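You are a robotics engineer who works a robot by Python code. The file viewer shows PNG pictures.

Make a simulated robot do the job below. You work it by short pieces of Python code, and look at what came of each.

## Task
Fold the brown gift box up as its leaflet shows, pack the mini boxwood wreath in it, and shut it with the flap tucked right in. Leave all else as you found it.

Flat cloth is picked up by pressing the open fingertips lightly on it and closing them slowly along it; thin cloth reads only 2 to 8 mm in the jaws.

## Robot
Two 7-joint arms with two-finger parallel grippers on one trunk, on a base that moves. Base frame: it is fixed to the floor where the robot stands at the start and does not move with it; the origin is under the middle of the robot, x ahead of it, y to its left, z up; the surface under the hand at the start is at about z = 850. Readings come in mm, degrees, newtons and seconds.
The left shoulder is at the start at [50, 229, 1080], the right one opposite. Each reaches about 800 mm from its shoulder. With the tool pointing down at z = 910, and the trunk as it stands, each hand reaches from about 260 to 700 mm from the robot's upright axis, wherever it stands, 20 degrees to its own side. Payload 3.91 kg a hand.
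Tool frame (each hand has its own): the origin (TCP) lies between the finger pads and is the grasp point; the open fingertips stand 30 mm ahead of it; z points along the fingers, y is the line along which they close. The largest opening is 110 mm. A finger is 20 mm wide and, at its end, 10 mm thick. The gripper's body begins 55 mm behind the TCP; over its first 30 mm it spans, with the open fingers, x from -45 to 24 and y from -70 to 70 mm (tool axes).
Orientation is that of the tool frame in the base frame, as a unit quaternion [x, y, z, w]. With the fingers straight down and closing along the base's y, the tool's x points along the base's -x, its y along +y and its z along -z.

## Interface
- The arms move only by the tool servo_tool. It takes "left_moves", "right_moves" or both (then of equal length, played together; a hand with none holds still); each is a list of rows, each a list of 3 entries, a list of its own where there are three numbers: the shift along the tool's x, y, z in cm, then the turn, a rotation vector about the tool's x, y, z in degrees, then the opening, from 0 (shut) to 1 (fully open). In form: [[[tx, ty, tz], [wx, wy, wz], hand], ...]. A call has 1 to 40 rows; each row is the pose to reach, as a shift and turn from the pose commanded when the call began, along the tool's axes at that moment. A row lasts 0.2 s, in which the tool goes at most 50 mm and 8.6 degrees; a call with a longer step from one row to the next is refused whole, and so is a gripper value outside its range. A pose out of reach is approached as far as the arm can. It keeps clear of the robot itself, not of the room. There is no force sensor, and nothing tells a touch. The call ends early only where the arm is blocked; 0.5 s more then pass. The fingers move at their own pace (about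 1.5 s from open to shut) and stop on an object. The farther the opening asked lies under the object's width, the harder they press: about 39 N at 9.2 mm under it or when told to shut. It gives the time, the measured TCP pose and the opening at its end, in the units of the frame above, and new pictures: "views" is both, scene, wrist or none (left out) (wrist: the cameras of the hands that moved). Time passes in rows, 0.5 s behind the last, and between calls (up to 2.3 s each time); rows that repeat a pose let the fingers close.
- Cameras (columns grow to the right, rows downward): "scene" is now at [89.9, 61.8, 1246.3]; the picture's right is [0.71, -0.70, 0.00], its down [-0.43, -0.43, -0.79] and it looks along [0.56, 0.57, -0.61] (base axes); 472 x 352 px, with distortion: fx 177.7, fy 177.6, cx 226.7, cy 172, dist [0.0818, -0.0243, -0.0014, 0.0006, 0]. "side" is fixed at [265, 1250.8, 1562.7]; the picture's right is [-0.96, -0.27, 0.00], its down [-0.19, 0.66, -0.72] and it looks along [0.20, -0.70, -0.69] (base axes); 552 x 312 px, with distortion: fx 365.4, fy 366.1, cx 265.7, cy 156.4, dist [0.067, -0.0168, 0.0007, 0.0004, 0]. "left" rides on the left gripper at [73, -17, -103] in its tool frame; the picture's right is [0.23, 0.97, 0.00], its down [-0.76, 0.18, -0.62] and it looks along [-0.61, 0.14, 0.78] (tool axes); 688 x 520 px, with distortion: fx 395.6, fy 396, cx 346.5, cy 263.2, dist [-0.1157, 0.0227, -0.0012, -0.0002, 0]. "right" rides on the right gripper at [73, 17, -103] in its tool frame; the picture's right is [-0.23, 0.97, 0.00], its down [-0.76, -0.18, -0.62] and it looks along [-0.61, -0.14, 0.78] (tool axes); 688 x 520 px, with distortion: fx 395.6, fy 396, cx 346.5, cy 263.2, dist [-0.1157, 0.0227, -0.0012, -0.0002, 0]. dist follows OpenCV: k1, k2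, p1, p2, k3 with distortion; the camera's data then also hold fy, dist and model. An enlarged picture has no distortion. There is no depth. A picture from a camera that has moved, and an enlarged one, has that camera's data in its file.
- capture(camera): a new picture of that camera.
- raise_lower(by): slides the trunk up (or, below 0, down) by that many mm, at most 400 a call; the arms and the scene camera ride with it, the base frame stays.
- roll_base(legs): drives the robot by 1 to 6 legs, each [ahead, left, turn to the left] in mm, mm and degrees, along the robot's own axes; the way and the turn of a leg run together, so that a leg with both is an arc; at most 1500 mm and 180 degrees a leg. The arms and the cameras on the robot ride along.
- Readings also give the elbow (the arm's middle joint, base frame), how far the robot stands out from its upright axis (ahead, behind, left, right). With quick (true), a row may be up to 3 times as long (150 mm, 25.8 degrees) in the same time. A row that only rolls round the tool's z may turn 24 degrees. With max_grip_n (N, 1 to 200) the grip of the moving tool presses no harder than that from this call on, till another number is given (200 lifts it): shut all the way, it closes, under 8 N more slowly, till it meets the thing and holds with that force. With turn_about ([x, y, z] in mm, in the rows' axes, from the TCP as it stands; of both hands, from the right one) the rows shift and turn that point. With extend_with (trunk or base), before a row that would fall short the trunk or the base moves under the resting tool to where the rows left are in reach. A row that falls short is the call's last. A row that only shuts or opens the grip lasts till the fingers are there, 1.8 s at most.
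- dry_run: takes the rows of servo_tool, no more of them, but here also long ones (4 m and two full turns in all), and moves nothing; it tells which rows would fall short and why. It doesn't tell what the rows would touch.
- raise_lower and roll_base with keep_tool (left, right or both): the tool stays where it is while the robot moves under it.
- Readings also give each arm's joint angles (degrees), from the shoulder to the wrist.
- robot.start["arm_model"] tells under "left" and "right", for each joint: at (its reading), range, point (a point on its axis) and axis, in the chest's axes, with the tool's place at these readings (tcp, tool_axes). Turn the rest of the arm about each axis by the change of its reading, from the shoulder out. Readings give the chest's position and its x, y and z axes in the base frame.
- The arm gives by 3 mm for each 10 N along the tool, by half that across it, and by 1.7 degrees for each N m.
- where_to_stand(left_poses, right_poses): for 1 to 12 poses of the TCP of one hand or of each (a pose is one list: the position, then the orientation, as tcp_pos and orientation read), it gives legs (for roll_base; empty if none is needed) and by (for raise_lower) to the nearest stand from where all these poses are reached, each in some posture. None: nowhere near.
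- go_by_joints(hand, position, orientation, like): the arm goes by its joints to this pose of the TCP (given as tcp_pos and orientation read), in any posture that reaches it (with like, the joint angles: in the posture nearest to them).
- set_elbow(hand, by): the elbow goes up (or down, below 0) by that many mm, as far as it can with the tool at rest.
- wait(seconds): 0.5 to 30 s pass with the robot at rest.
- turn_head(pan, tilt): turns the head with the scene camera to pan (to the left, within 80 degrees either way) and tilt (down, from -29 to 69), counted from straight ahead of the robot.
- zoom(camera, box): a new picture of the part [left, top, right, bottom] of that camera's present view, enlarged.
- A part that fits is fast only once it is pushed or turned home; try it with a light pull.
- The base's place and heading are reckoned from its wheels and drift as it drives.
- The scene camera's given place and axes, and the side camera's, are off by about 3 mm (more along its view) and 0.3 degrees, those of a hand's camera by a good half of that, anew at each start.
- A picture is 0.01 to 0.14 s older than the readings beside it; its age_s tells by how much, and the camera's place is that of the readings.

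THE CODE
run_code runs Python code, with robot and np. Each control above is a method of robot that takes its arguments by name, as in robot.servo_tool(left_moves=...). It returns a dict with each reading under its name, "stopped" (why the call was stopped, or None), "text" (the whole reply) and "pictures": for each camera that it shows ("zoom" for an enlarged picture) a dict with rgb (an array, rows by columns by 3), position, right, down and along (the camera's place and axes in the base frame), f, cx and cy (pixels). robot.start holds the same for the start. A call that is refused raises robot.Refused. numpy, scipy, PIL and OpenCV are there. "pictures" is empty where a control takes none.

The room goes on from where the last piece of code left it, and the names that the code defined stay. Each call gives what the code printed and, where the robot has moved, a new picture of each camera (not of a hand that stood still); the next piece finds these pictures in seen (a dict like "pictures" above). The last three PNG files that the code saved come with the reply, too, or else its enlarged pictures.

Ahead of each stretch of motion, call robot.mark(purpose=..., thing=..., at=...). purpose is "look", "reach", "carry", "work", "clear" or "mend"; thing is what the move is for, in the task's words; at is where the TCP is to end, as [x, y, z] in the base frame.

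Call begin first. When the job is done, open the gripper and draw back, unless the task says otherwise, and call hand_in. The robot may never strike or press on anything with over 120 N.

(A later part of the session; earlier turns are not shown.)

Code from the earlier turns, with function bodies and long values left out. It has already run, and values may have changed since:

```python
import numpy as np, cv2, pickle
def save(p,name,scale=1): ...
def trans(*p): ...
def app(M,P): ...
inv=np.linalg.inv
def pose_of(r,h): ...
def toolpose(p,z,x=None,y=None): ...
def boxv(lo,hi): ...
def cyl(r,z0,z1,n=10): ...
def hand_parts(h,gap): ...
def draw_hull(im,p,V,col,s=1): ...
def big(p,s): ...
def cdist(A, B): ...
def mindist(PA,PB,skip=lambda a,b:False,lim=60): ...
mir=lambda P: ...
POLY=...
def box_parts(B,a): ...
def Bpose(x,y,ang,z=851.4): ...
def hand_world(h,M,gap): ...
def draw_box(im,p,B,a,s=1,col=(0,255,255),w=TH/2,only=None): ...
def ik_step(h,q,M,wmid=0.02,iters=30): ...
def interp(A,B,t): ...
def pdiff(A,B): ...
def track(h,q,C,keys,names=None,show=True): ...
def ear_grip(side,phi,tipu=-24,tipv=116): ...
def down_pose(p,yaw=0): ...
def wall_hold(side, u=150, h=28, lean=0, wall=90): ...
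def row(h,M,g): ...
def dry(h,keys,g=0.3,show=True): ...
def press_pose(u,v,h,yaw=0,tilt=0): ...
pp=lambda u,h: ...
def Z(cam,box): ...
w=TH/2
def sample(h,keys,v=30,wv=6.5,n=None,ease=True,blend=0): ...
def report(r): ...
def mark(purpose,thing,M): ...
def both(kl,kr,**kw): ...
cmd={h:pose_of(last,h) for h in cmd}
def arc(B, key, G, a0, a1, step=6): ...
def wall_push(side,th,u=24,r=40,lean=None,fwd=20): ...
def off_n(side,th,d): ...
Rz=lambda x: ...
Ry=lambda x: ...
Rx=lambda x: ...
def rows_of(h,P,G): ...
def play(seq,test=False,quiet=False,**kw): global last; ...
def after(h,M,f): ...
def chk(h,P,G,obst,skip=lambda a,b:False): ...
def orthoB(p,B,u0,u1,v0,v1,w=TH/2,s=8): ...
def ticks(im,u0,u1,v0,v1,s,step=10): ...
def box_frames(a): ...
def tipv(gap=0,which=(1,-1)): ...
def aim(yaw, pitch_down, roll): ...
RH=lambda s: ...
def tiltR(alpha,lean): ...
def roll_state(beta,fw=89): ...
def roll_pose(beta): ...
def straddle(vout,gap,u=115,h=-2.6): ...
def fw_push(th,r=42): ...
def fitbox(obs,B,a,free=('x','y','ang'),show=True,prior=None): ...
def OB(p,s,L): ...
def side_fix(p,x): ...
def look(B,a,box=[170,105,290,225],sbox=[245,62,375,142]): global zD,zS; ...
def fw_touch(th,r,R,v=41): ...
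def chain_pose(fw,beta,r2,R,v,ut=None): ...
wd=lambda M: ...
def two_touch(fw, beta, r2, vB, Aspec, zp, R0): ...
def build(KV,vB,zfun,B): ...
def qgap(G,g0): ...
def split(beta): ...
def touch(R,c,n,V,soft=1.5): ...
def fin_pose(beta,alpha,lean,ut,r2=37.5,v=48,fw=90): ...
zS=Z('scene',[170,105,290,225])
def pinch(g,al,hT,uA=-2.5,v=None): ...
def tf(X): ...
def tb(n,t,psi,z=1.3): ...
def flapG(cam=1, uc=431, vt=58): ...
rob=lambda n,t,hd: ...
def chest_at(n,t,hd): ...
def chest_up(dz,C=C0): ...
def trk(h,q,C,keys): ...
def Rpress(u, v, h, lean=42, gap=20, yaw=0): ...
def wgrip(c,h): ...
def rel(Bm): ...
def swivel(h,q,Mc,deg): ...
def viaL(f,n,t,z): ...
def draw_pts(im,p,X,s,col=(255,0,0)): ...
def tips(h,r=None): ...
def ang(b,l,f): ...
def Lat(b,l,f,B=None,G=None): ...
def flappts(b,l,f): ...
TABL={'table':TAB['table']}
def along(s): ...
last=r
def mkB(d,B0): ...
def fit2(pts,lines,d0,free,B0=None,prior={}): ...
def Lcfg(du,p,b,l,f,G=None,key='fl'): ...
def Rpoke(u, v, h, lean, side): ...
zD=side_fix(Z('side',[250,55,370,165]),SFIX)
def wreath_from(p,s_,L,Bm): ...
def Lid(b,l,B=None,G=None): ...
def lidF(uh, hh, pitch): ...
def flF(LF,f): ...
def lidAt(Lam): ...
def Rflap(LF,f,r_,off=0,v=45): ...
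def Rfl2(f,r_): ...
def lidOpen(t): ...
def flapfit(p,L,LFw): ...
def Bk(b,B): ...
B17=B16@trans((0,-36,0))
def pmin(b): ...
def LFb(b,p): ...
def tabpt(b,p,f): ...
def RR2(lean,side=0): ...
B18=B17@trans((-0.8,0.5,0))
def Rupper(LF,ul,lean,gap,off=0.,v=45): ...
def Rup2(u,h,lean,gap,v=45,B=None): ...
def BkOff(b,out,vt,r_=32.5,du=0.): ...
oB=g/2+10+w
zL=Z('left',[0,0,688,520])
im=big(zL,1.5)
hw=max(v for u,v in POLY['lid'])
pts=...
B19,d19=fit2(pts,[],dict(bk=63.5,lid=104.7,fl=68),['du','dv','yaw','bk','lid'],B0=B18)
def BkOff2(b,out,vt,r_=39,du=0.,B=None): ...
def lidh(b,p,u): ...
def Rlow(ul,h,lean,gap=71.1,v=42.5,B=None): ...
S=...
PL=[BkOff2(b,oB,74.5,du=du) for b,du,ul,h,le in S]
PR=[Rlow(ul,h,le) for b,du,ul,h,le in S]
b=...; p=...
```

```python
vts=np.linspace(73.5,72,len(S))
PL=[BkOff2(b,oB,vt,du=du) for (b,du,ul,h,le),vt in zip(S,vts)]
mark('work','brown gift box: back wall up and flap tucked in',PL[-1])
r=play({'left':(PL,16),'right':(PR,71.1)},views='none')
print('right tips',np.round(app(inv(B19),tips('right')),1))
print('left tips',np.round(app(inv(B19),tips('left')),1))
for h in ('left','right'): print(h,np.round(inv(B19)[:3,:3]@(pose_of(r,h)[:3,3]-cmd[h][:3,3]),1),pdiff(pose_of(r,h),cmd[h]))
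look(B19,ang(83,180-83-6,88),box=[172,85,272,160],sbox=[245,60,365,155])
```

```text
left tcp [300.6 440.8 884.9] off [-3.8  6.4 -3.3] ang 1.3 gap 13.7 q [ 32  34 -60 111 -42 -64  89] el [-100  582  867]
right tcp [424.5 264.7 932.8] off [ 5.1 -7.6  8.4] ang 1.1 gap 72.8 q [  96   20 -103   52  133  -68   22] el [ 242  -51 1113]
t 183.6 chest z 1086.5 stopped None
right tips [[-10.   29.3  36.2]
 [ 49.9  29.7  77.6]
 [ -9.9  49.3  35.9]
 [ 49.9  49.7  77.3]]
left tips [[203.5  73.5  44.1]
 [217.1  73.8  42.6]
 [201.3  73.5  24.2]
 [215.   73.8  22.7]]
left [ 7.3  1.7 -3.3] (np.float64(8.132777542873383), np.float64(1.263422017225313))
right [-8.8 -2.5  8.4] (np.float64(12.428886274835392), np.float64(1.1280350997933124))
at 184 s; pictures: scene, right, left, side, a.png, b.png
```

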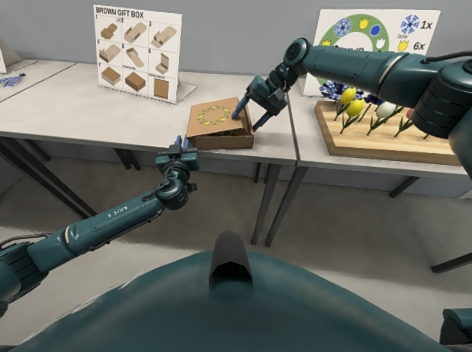

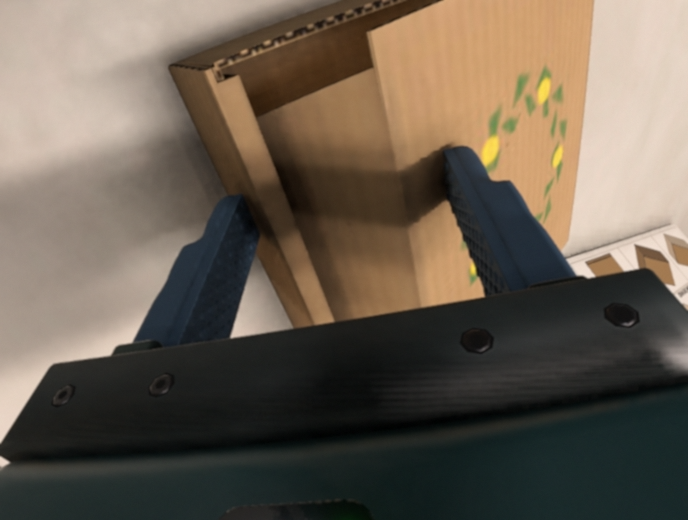

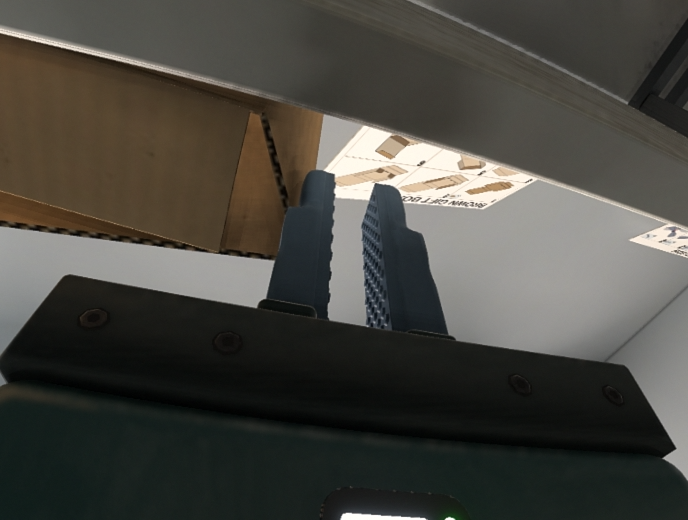

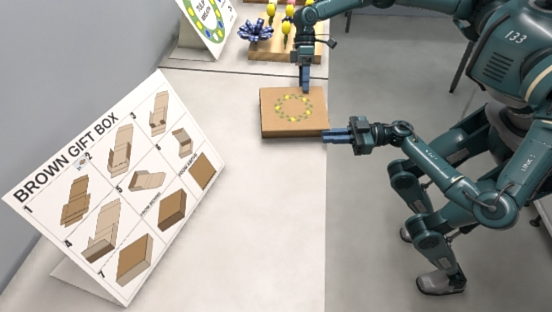

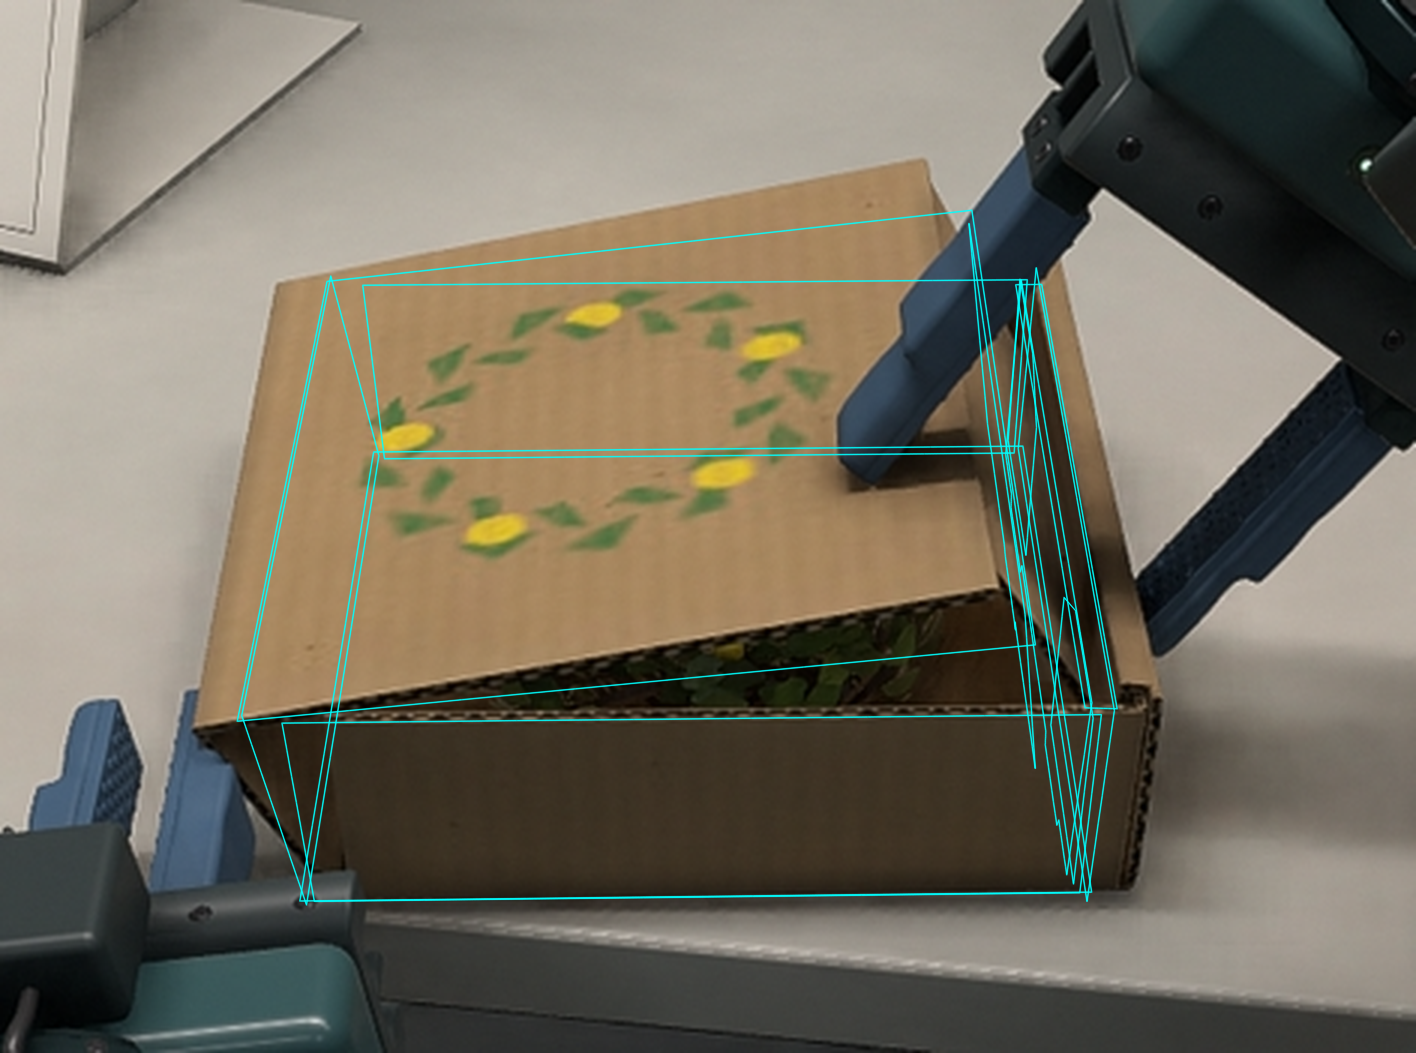

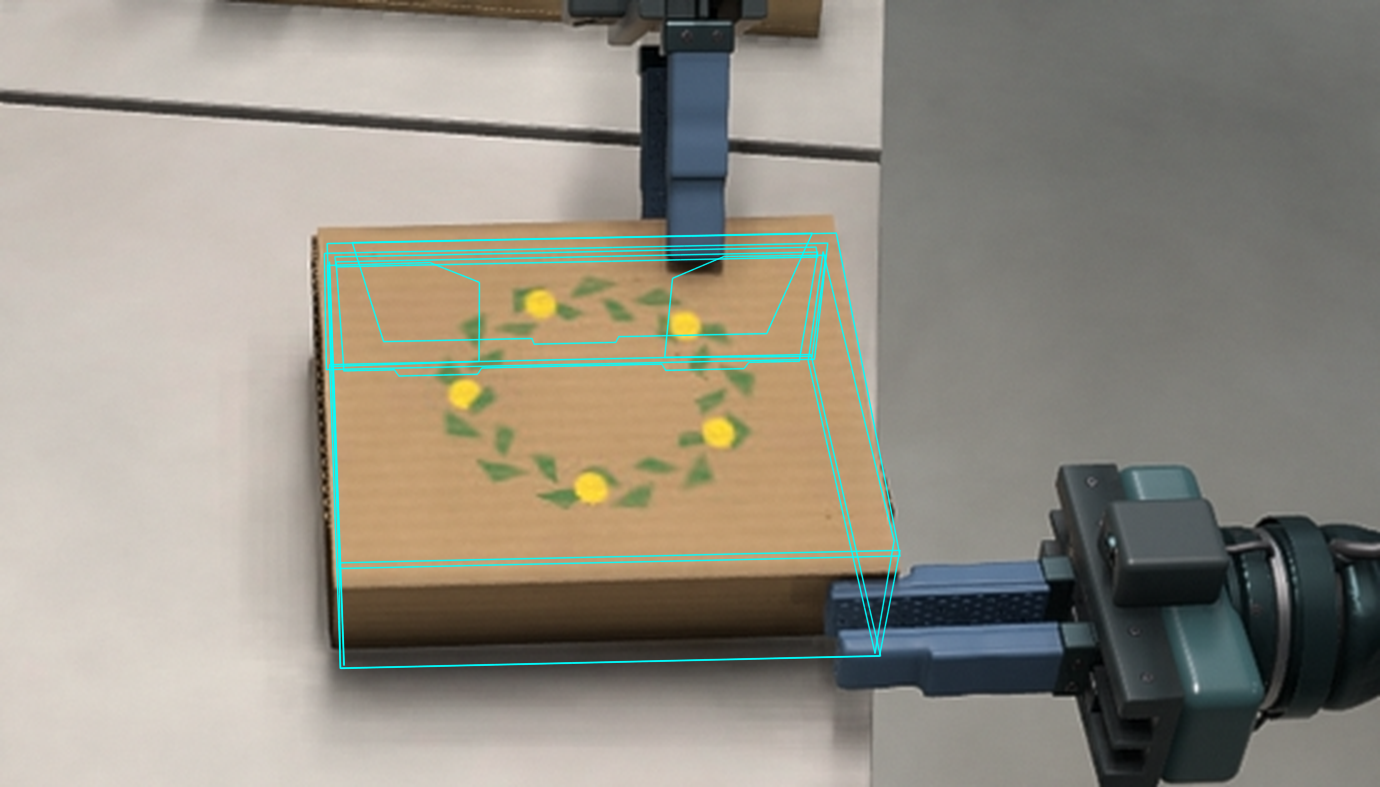

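```python
z1=Z('scene',[180,125,210,150]);save(big(z1,2),'a.png')
z2=Z('left',[170,90,370,290]);save(big(z2,1.5),'b.png')
z3=Z('right',[150,0,450,260]);save(big(z3,1.5),'c.png')
pts=OB(zS,3,[((195,728),'lid',(237,hw,-w)),((277,284),'lid',(237,-hw,-w)),((997,586),'lid',(409,hw,-w)),((925,159),'lid',(409,-hw,-w)),
 ((1131,890),'base',(0,97,-w))])+OB(zD,2.5,[((897,571),'lid',(237,hw,-w)),((331,591),'lid',(237,-hw,-w)),((833,215),'lid',(409,hw,-w)),((319,228),'lid',(409,-hw,-w)),((334,646),'bk',(183,-96,-w))])
B20,d20=fit2(pts,[],dict(bk=63.5,lid=104.7,fl=68),['du','dv','yaw','bk','lid'],B0=B19)
print('right tips in B20',np.round(app(inv(B20),tips('right')),1))
print('left tips in bk frame',np.round(app(inv(B20@box_frames(d20)['bk']),tips('left')),1))
```

```text
{'du': -9.6, 'dv': -3.8, 'yaw': 0.6, 'bk': 63.0, 'lid': 105.6}
 pts [2.  4.2 1.7 1.1 0.9 1.9 0.9 1.2 1.4 4.4] lines []
right tips in B20 [[ 0.  33.2 36.2]
 [59.8 32.9 77.6]
 [ 0.3 53.2 35.9]
 [60.1 52.9 77.3]]
left tips in bk frame [[236.3  75.1  -7.6]
 [241.2  75.3 -20.4]
 [217.6  75.2 -14.7]
 [222.5  75.4 -27.5]]
at 184 s; pictures: a.png, b.png, c.png
```

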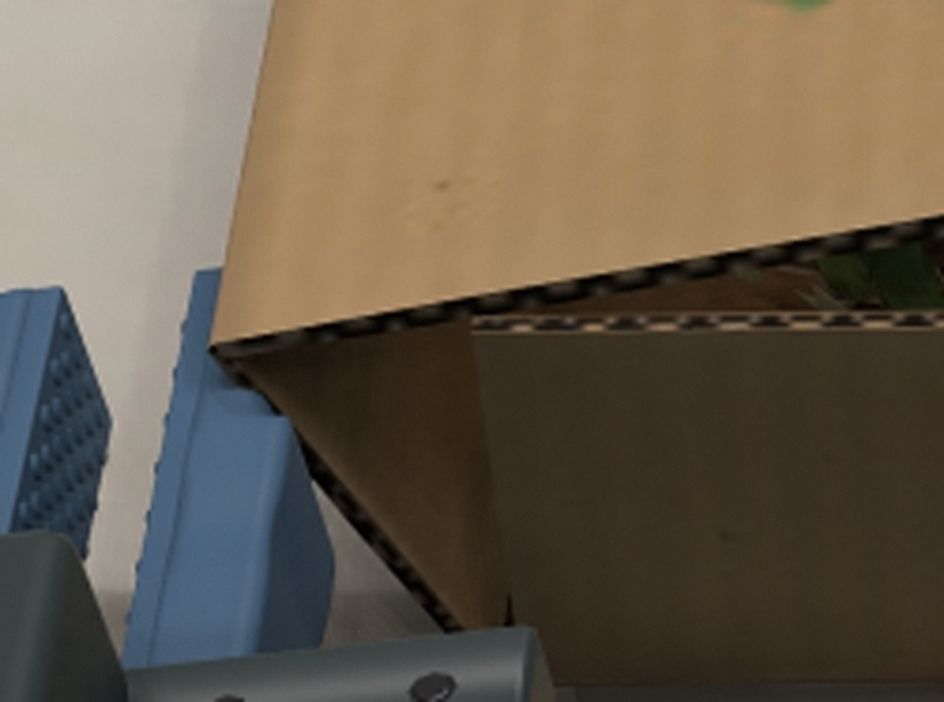

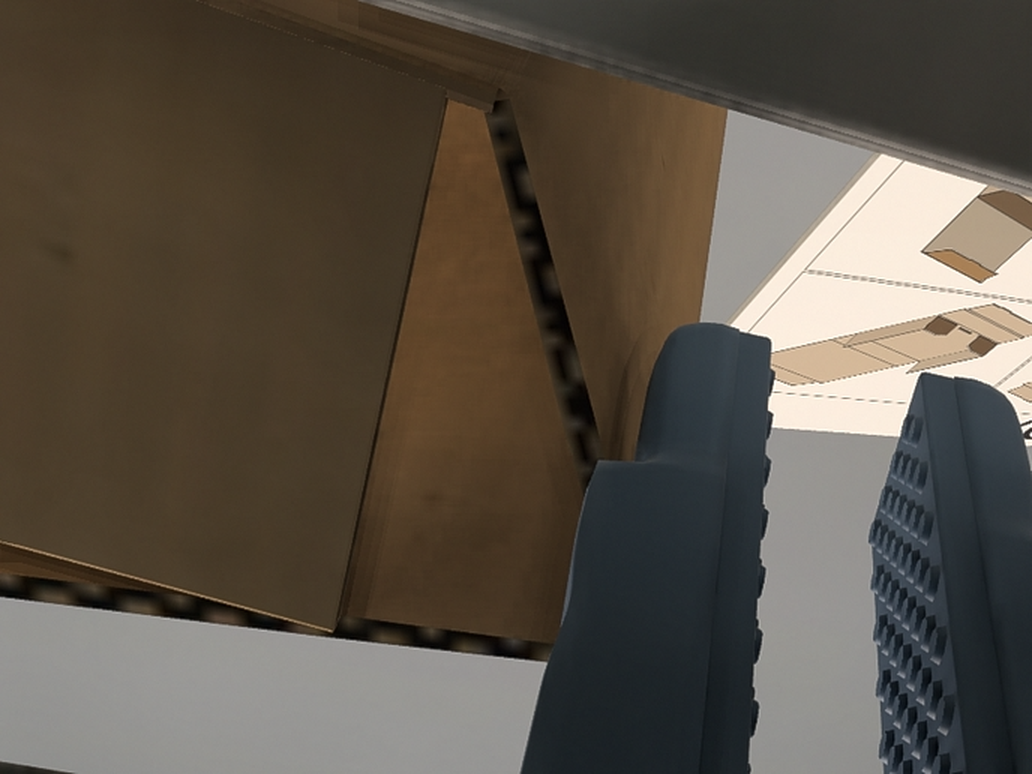

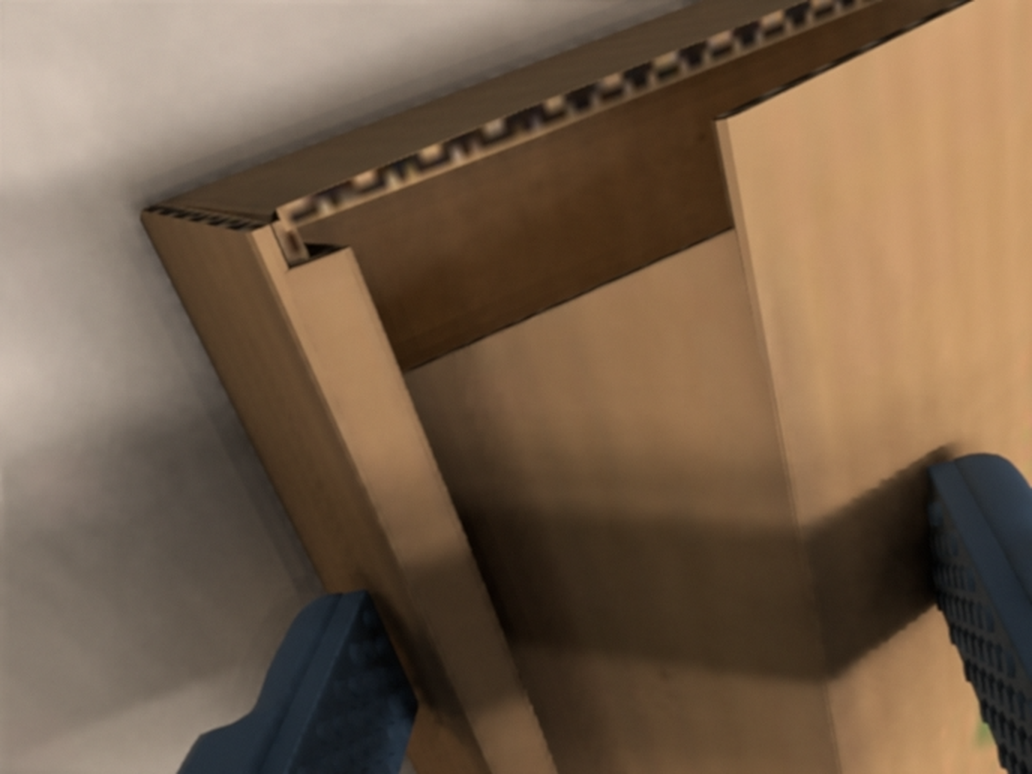

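```python
PR=[Rlow(-1,h,le) for h,le in [(71,34.6),(75,35.8),(78.3,37.2),(80,38)]]
mark('mend','brown gift box lid: ease the finger so the back wall can rise',PR[-1])
r=play({'right':(PR,71.1)},views='none')
def st(B=None):
    B=B19 if B is None else B
    print('right tips',np.round(app(inv(B),tips('right'))[[0,1]],1).tolist())
    print('left tips',np.round(app(inv(B),tips('left'))[[0,2]],1).tolist())
    for h in ('left','right'): print(h,np.round(inv(B)[:3,:3]@(pose_of(last,h)[:3,3]-cmd[h][:3,3]),1),np.round(pdiff(pose_of(last,h),cmd[h]),1),last[h+'_finger_gap'])
st()
look(B19@trans((-5,-2,0)),ang(74,180-74-11,78),box=[172,85,272,160],sbox=[245,60,365,155])
```

```text
left tcp [302.5 435.5 887.8] off [-1.9  1.1 -0.4] ang 0.3 gap 15.4 q [ 33  33 -61 111 -42 -64  88] el [-96 578 866]
right tcp [422.5 266.2 933.1] off [ 2.2 -3.1 -0.1] ang 0.7 gap 71.3 q [  95   20 -102   52  134  -68   22] el [ 242  -53 1107]
t 184.6 chest z 1086.5 stopped None
right tips [[-5.2, 31.3, 36.3], [51.5, 31.3, 79.5]]
left tips [[196.5, 73.4, 47.1], [194.3, 73.5, 27.2]]
left [ 1.6  1.5 -0.4] [2.2 0.3] 15.4
right [-3.6 -1.1 -0.1] [3.8 0.7] 71.3
at 185 s; pictures: scene, left, side, a.png, b.png
```

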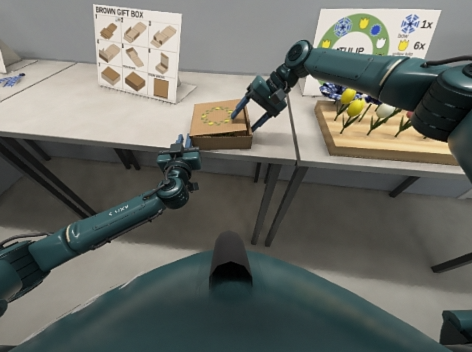

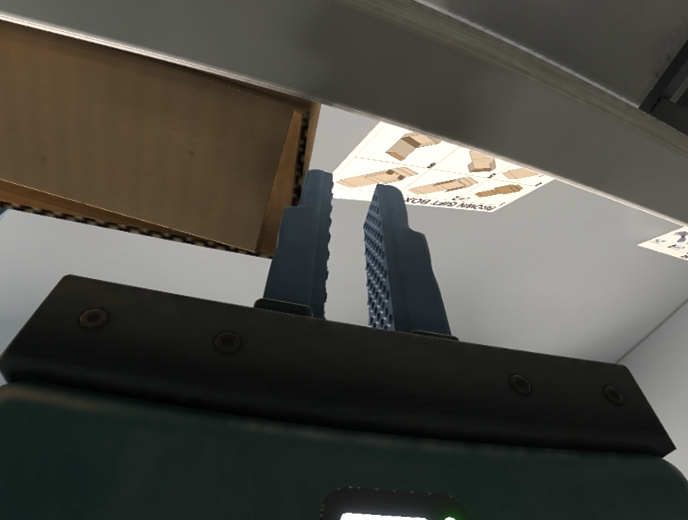

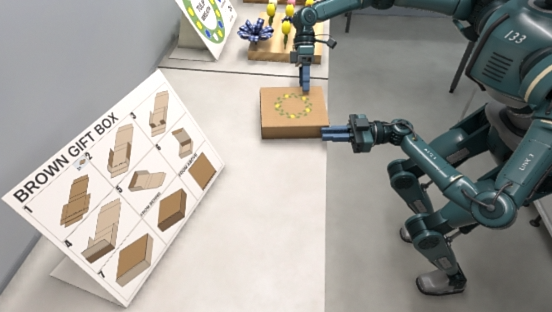

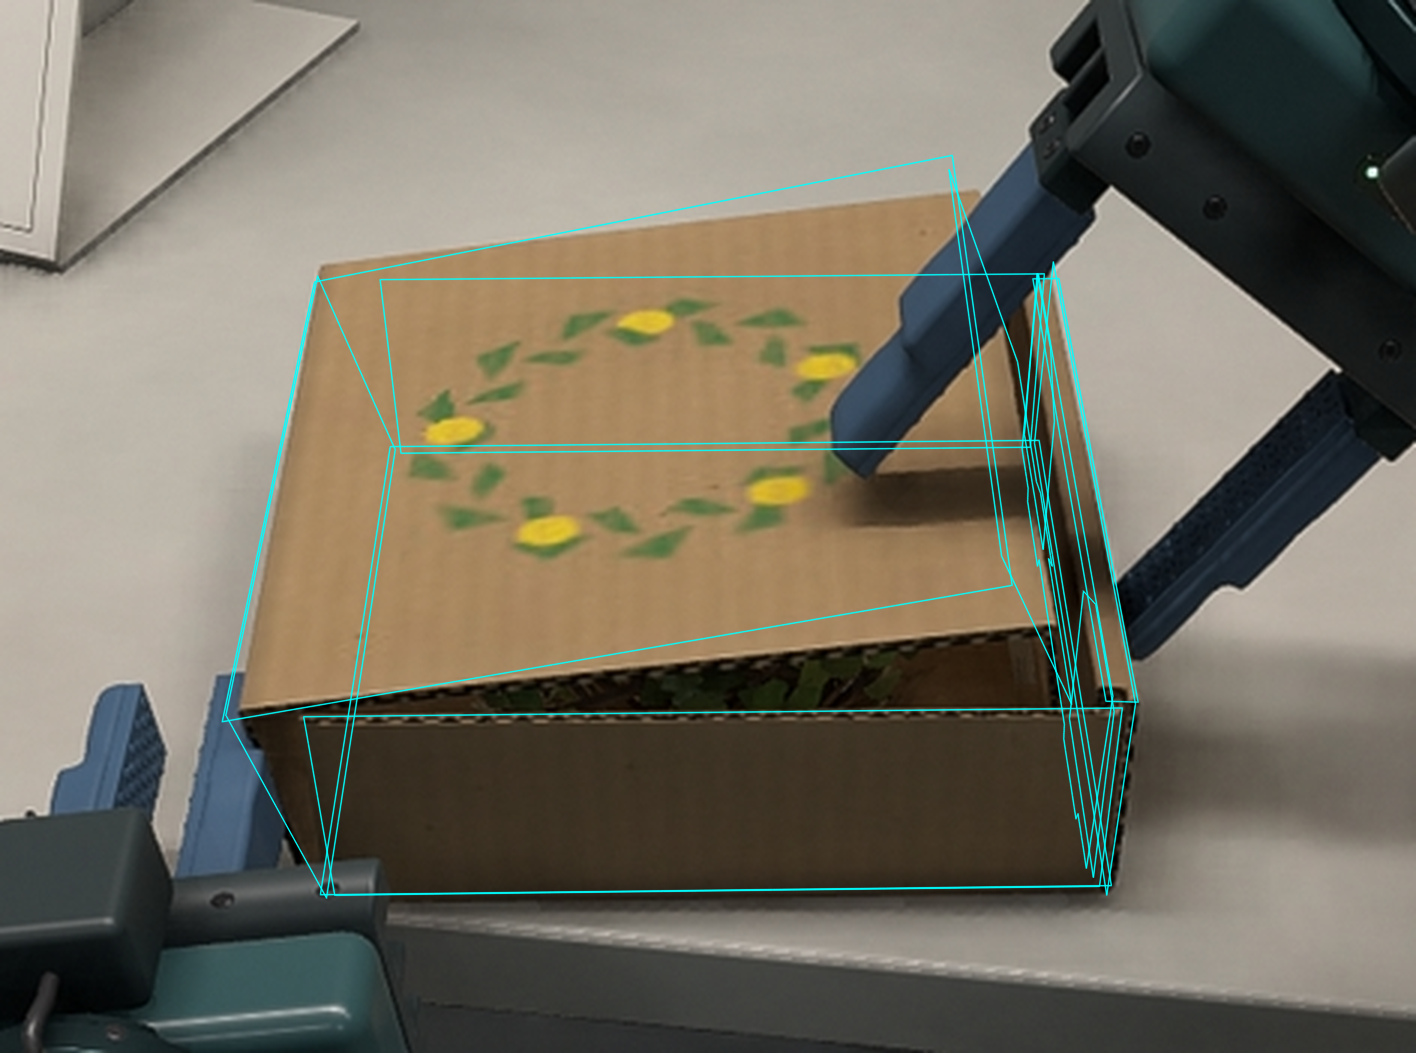

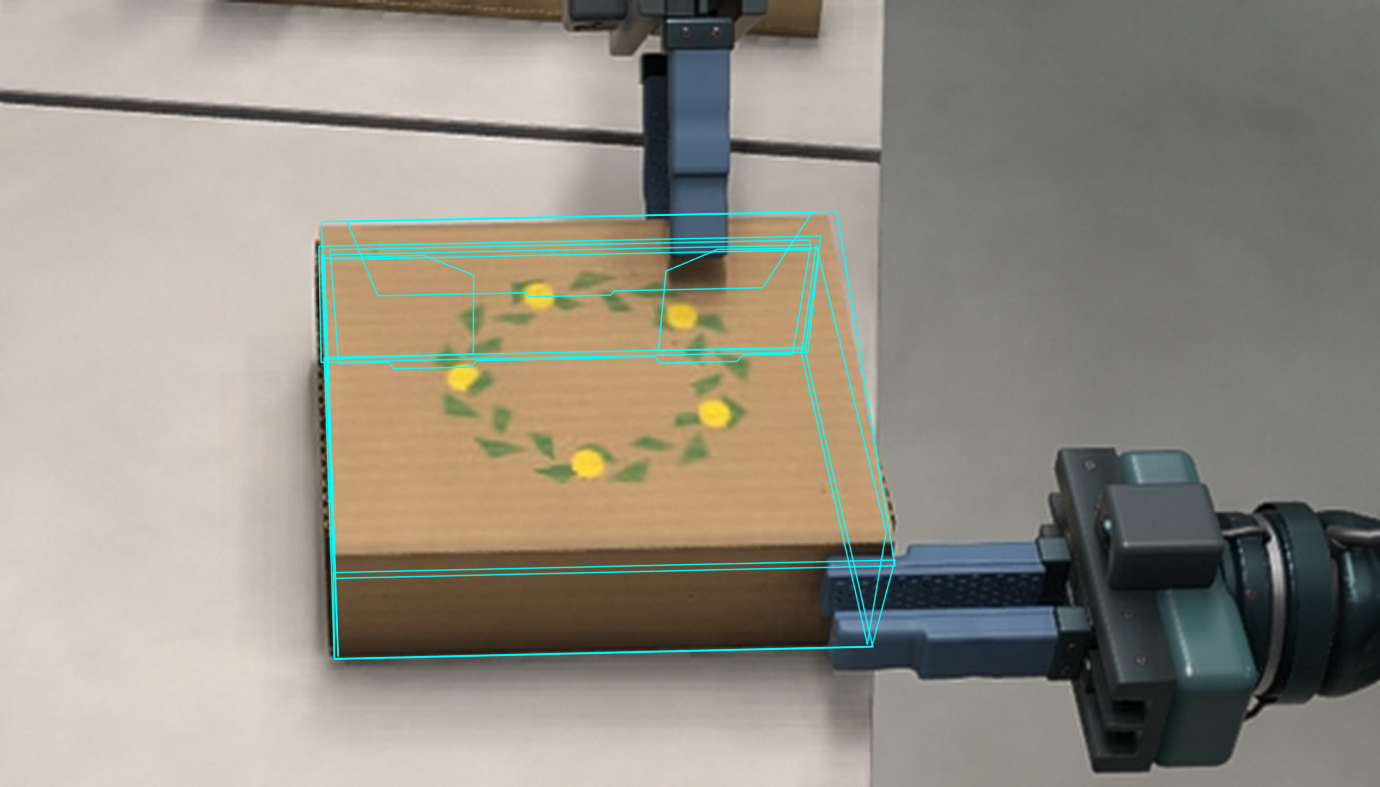

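```python
pts=OB(zS,3,[((240,708),'lid',(237,hw,-w)),((320,266),'lid',(237,-hw,-w)),((1055,622),'lid',(409,hw,-w)),((977,191),'lid',(409,-hw,-w)),
 ((1113,893),'base',(0,97,-w)),((303,718),'sL',(180,96+51.3,0))])+OB(zD,2.5,[((891,541),'lid',(237,hw,-w)),((332,554),'lid',(237,-hw,-w)),((828,214),'lid',(409,hw,-w)),((322,226),'lid',(409,-hw,-w)),((334,656),'bk',(183,-96,-w))])
B21,d21=fit2(pts,[],dict(bk=80,lid=94,fl=85),['du','dv','yaw','bk','lid'],B0=B19)
st(B21)
print('left tips in bk frame',np.round(app(inv(B21@box_frames(d21)['bk']),tips('left')),1))
print('cmd left tips in bk frame',np.round(app(inv(B21@box_frames(d21)['bk'])@cmd['left'],[(x,s*8,30) for x in (-10,10) for s in (-1,1)]),1))
look(B21,dict(d21,fl=86),box=[172,85,272,160],sbox=[245,60,365,155])
z3=Z('right',[100,0,500,330]);save(big(z3,1.5),'c.png')
```

```text
{'du': -5.7, 'dv': -2.4, 'yaw': 0.2, 'bk': 80.1, 'lid': 93.1}
 pts [1.6 3.6 1.8 1.5 0.7 1.  1.9 1.5 1.7 1.4 2.7] lines []
right tips [[0.6, 33.7, 36.3], [57.3, 33.5, 79.5]]
left tips [[202.4, 75.3, 47.1], [200.3, 75.3, 27.2]]
left [ 1.6  1.5 -0.4] [2.2 0.3] 15.4
right [-3.6 -1.1 -0.1] [3.8 0.7] 71.3
left tips in bk frame [[232.7  75.3 -11.1]
 [233.7  75.3 -26.4]
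 [212.8  75.3 -12.3]
 [213.7  75.3 -27.7]]
cmd left tips in bk frame [[232.8  73.8  -8.9]
 [233.9  73.8 -24.9]
 [212.9  73.8 -10.3]
 [213.9  73.8 -26.3]]
at 185 s; pictures: a.png, b.png, c.png
```

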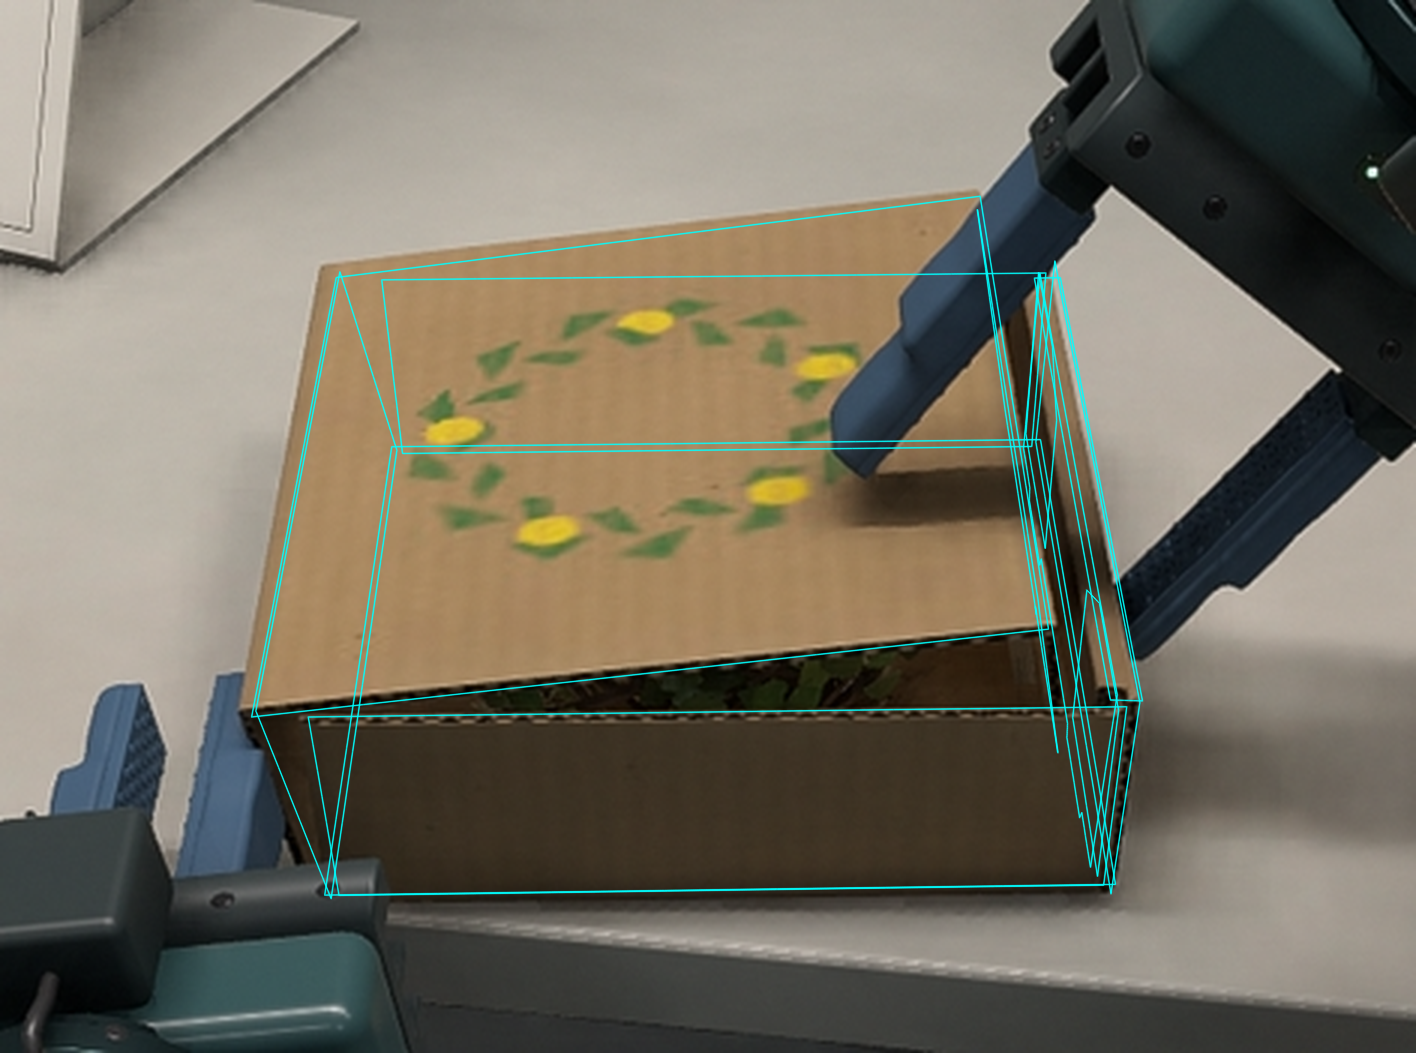

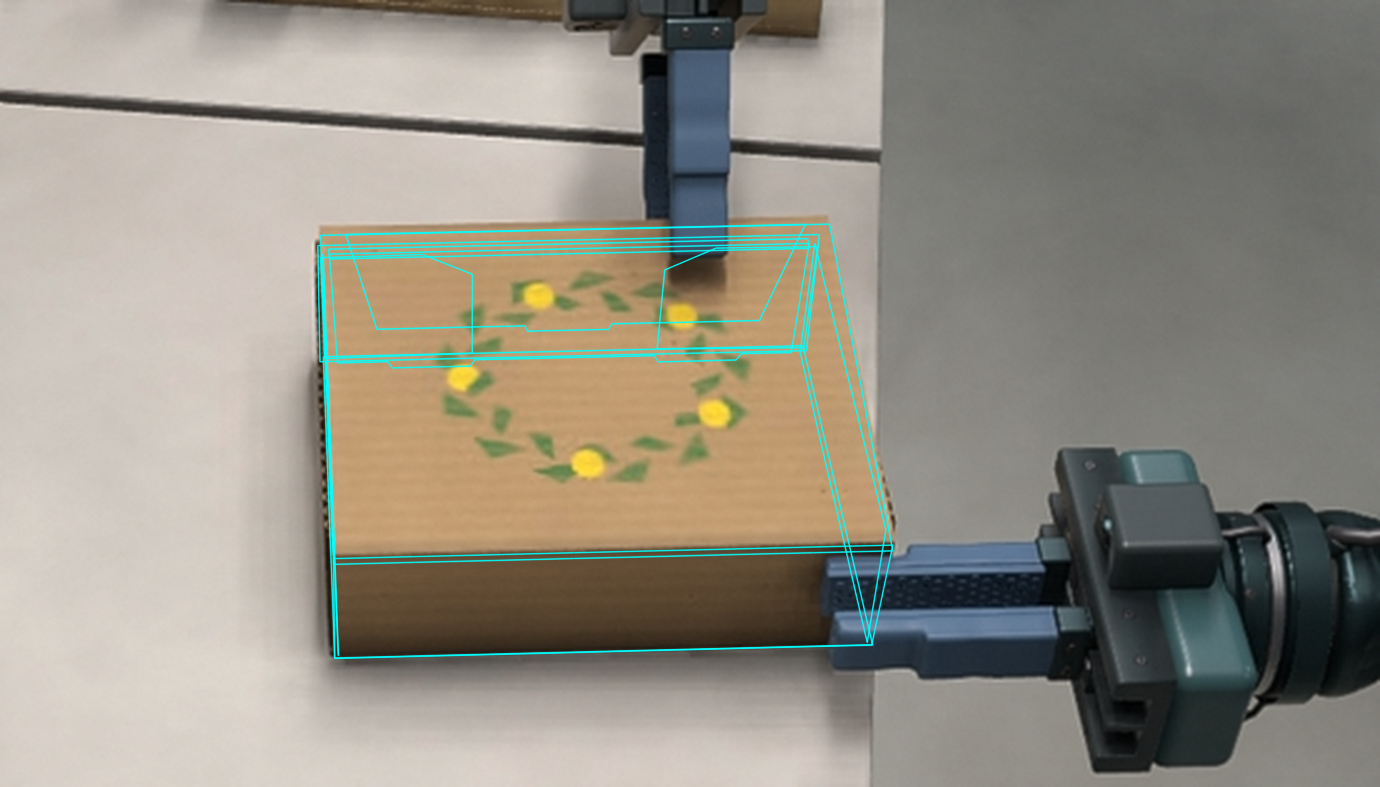

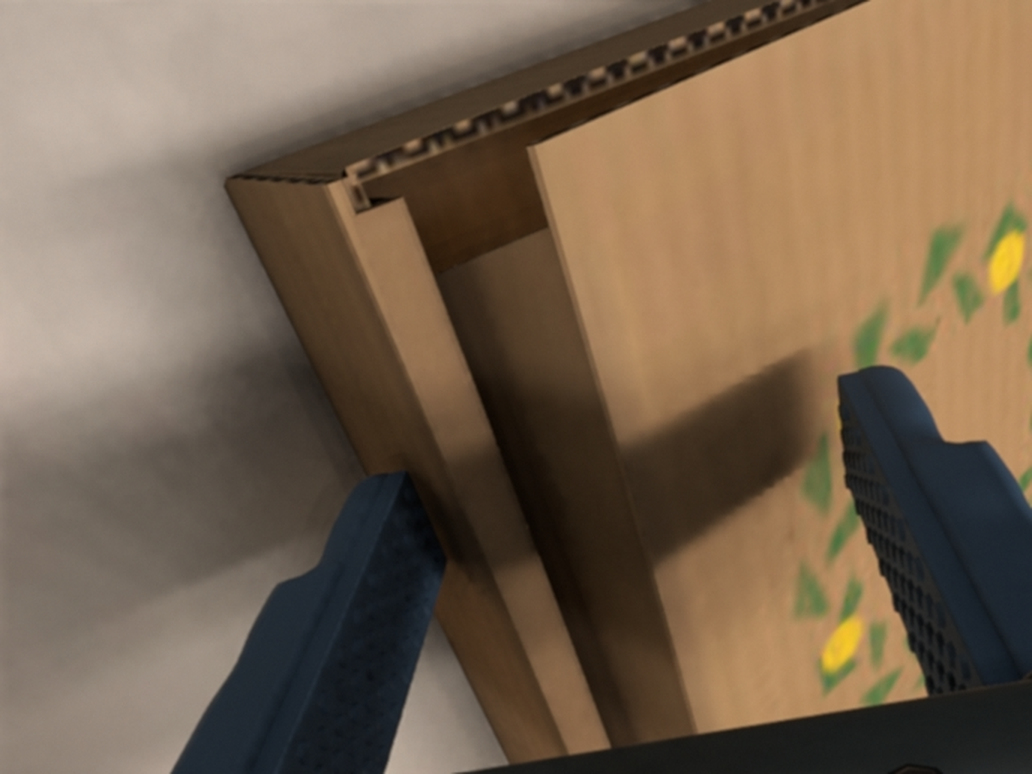

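```python
S=[(86,-0.3,77.5,37),(88,-1.8,74.5,35.8),(90,-3,71.5,34.6),(90,-4,67.5,33.2),(90,-4.3,63.5,31.8),(90,-4.3,59.5,30.4),(90,-4.3,56,29.2),(90,-4.3,53,28.4),(90,-4.3,51.5,28)]
c=app(inv(B21)@cmd['right'],[(0,-35.55,30),(0,35.55,30)]);print(np.round(c,1))
cl=app(inv(B21)@cmd['left'],[(0,0,30)]);print(np.round(cl,1))
PL=[BkOff2(b,oB,73.8,du=du,B=B21) for b,du,h,le in S]
PR=[Rlow(c[0,0],h,le,v=c[0,1],B=B21) for b,du,h,le in S]
print([np.round(pdiff(A,B_),1) for A,B_ in zip([cmd['left']]+PL[:-1],PL)])
print([np.round(pdiff(A,B_),1) for A,B_ in zip([cmd['right']]+PR[:-1],PR)])
tb=TABL if isinstance(TABL,dict) else {'t':TABL}
chk('right',PR,71.1,tb)
if play({'left':(PL,16),'right':(PR,71.1)},test=True):
    mark('work','brown gift box: press the lid shut with the flap right in',PR[-1])
    r=play({'left':(PL,16),'right':(PR,71.1)},views='none')
    st(B21)
    look(B21,ang(90,90,90),box=[172,85,272,160],sbox=[245,60,365,155])
```

```text
[[ 4.9 44.9 36.2]
 [60.9 44.8 80. ]]
[[207.3  73.8  36.8]]
[array([2.7, 2. ]), array([2.9, 2. ]), array([2.6, 2. ]), array([1., 0.]), array([0.3, 0. ]), array([0., 0.]), array([0., 0.]), array([0., 0.]), array([0., 0.])]
[array([1.9, 1. ]), array([2.2, 1.2]), array([2.2, 1.2]), array([3.1, 1.4]), array([3.1, 1.4]), array([3.1, 1.4]), array([2.7, 1.2]), array([2.4, 0.8]), array([1.2, 0.4])]
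right [30, 28, 26, 24, 22, 19, 17, 15, 14] (np.float64(14.8), 'f-tip', 'table')
dry: 9 rows; every row is in reach
left tcp [306.1 428.5 888.6] off [-1.2  2.9 -1.8] ang 0.7 gap 15.0 q [ 34  32 -62 110 -42 -65  82] el [-94 578 868]
right tcp [419.6 273.1 916.2] off [ 1.7 -3.6  3.5] ang 0.4 gap 71.4 q [  97   16 -108   51  130  -69   26] el [ 239  -29 1117]
t 186.7 chest z 1086.7 stopped None
right tips [[0.5, 34.4, 21.7], [63.8, 34.3, 54.8]]
left tips [[194.0, 74.0, 47.2], [194.1, 74.0, 27.2]]
left [ 3.2  0.3 -1.8] [3.7 0.7] 15.0
right [-3.9 -0.5  3.5] [5.3 0.4] 71.4
at 187 s; pictures: scene, right, left, side, a.png, b.png
```

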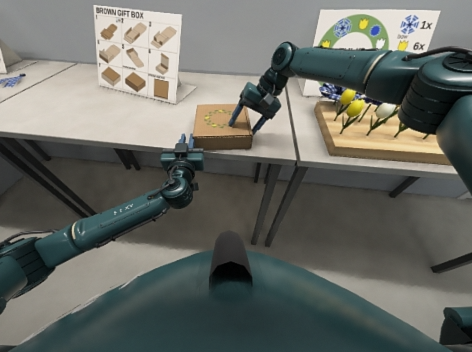

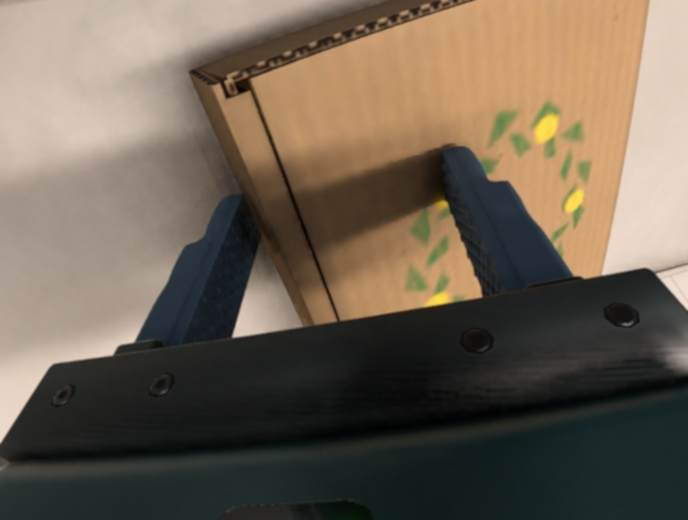

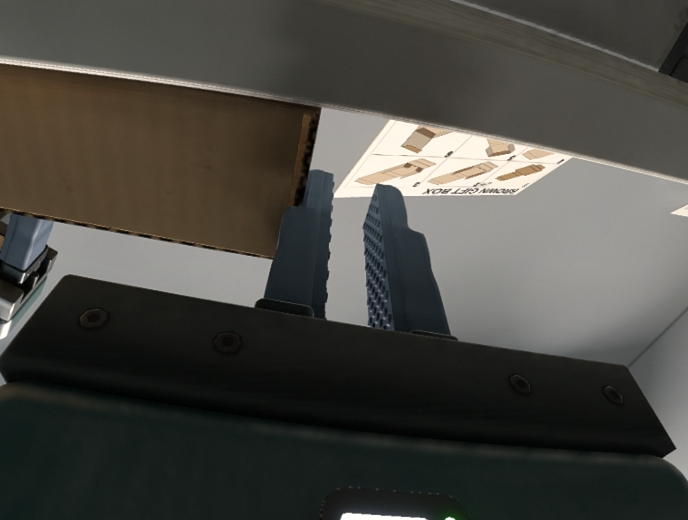

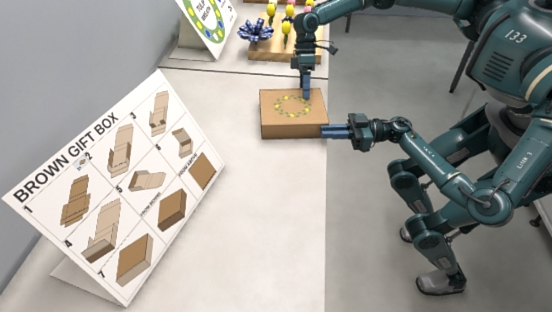

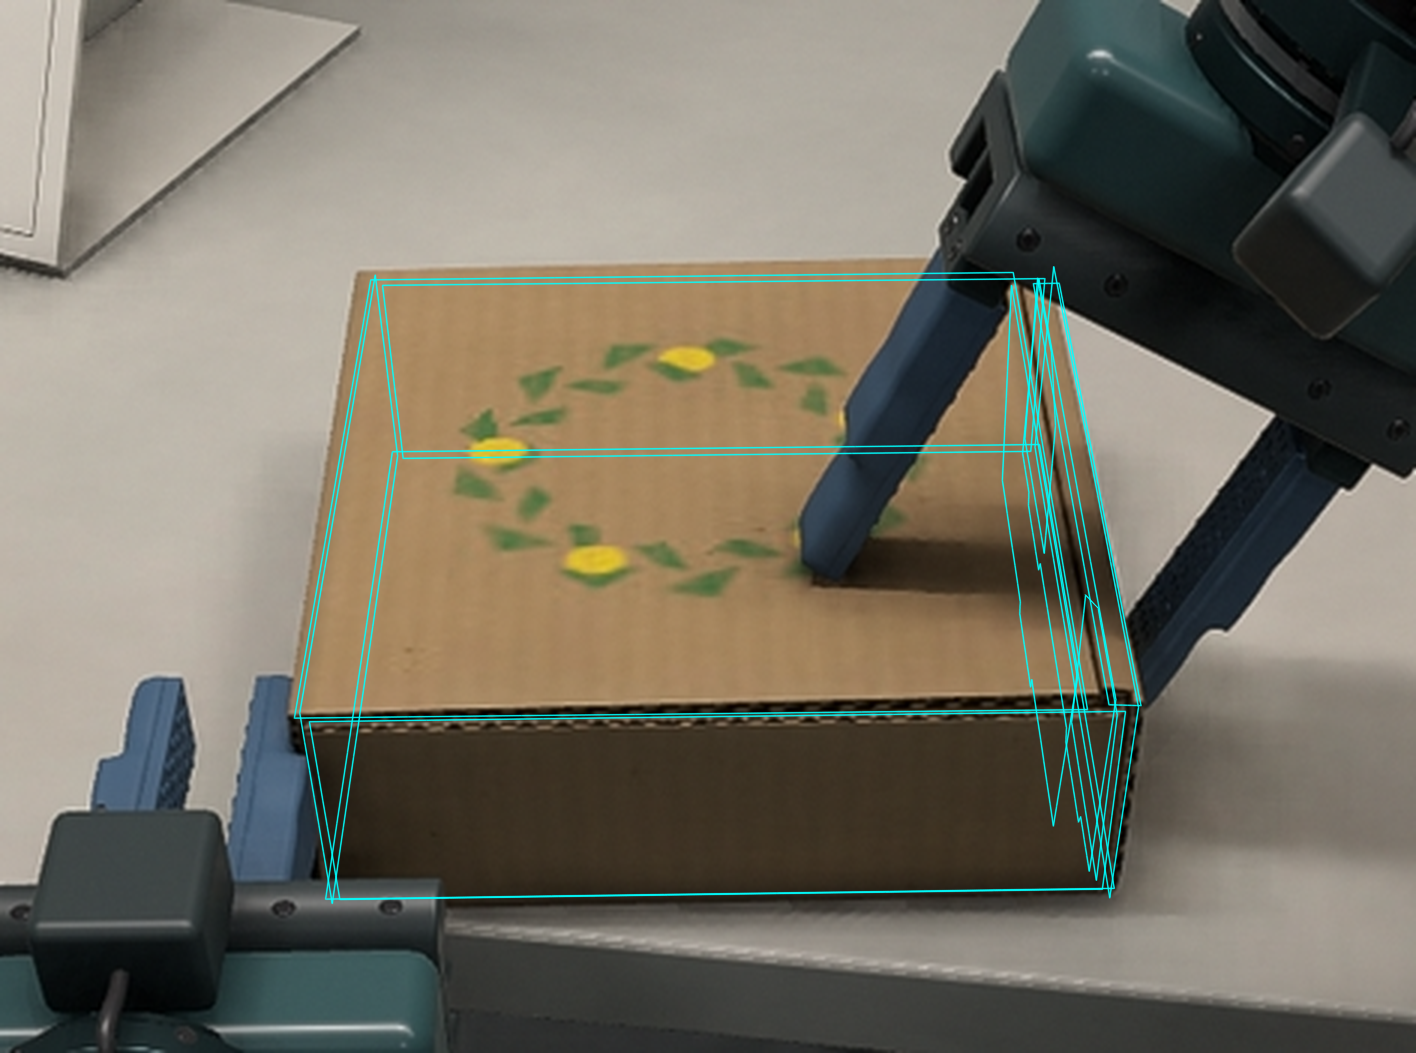

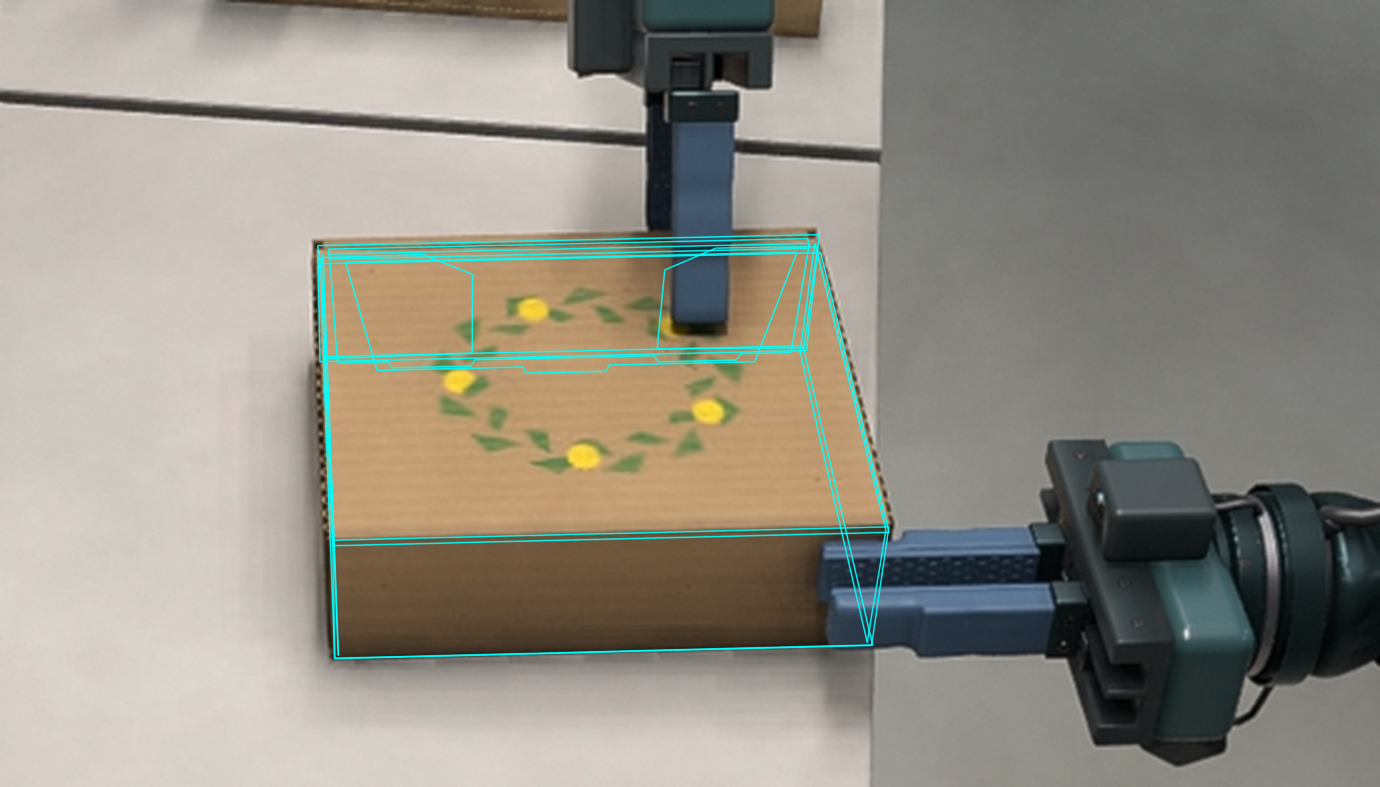

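```python
z1=Z('scene',[238,127,258,152]);save(big(z1,2.2),'a.png')
z2=Z('left',[0,40,340,290]);save(big(z2,2),'b.png')
z3=Z('right',[180,20,340,160]);save(big(z3,2),'c.png')
```

```text
at 187 s; pictures: a.png, b.png, c.png
```

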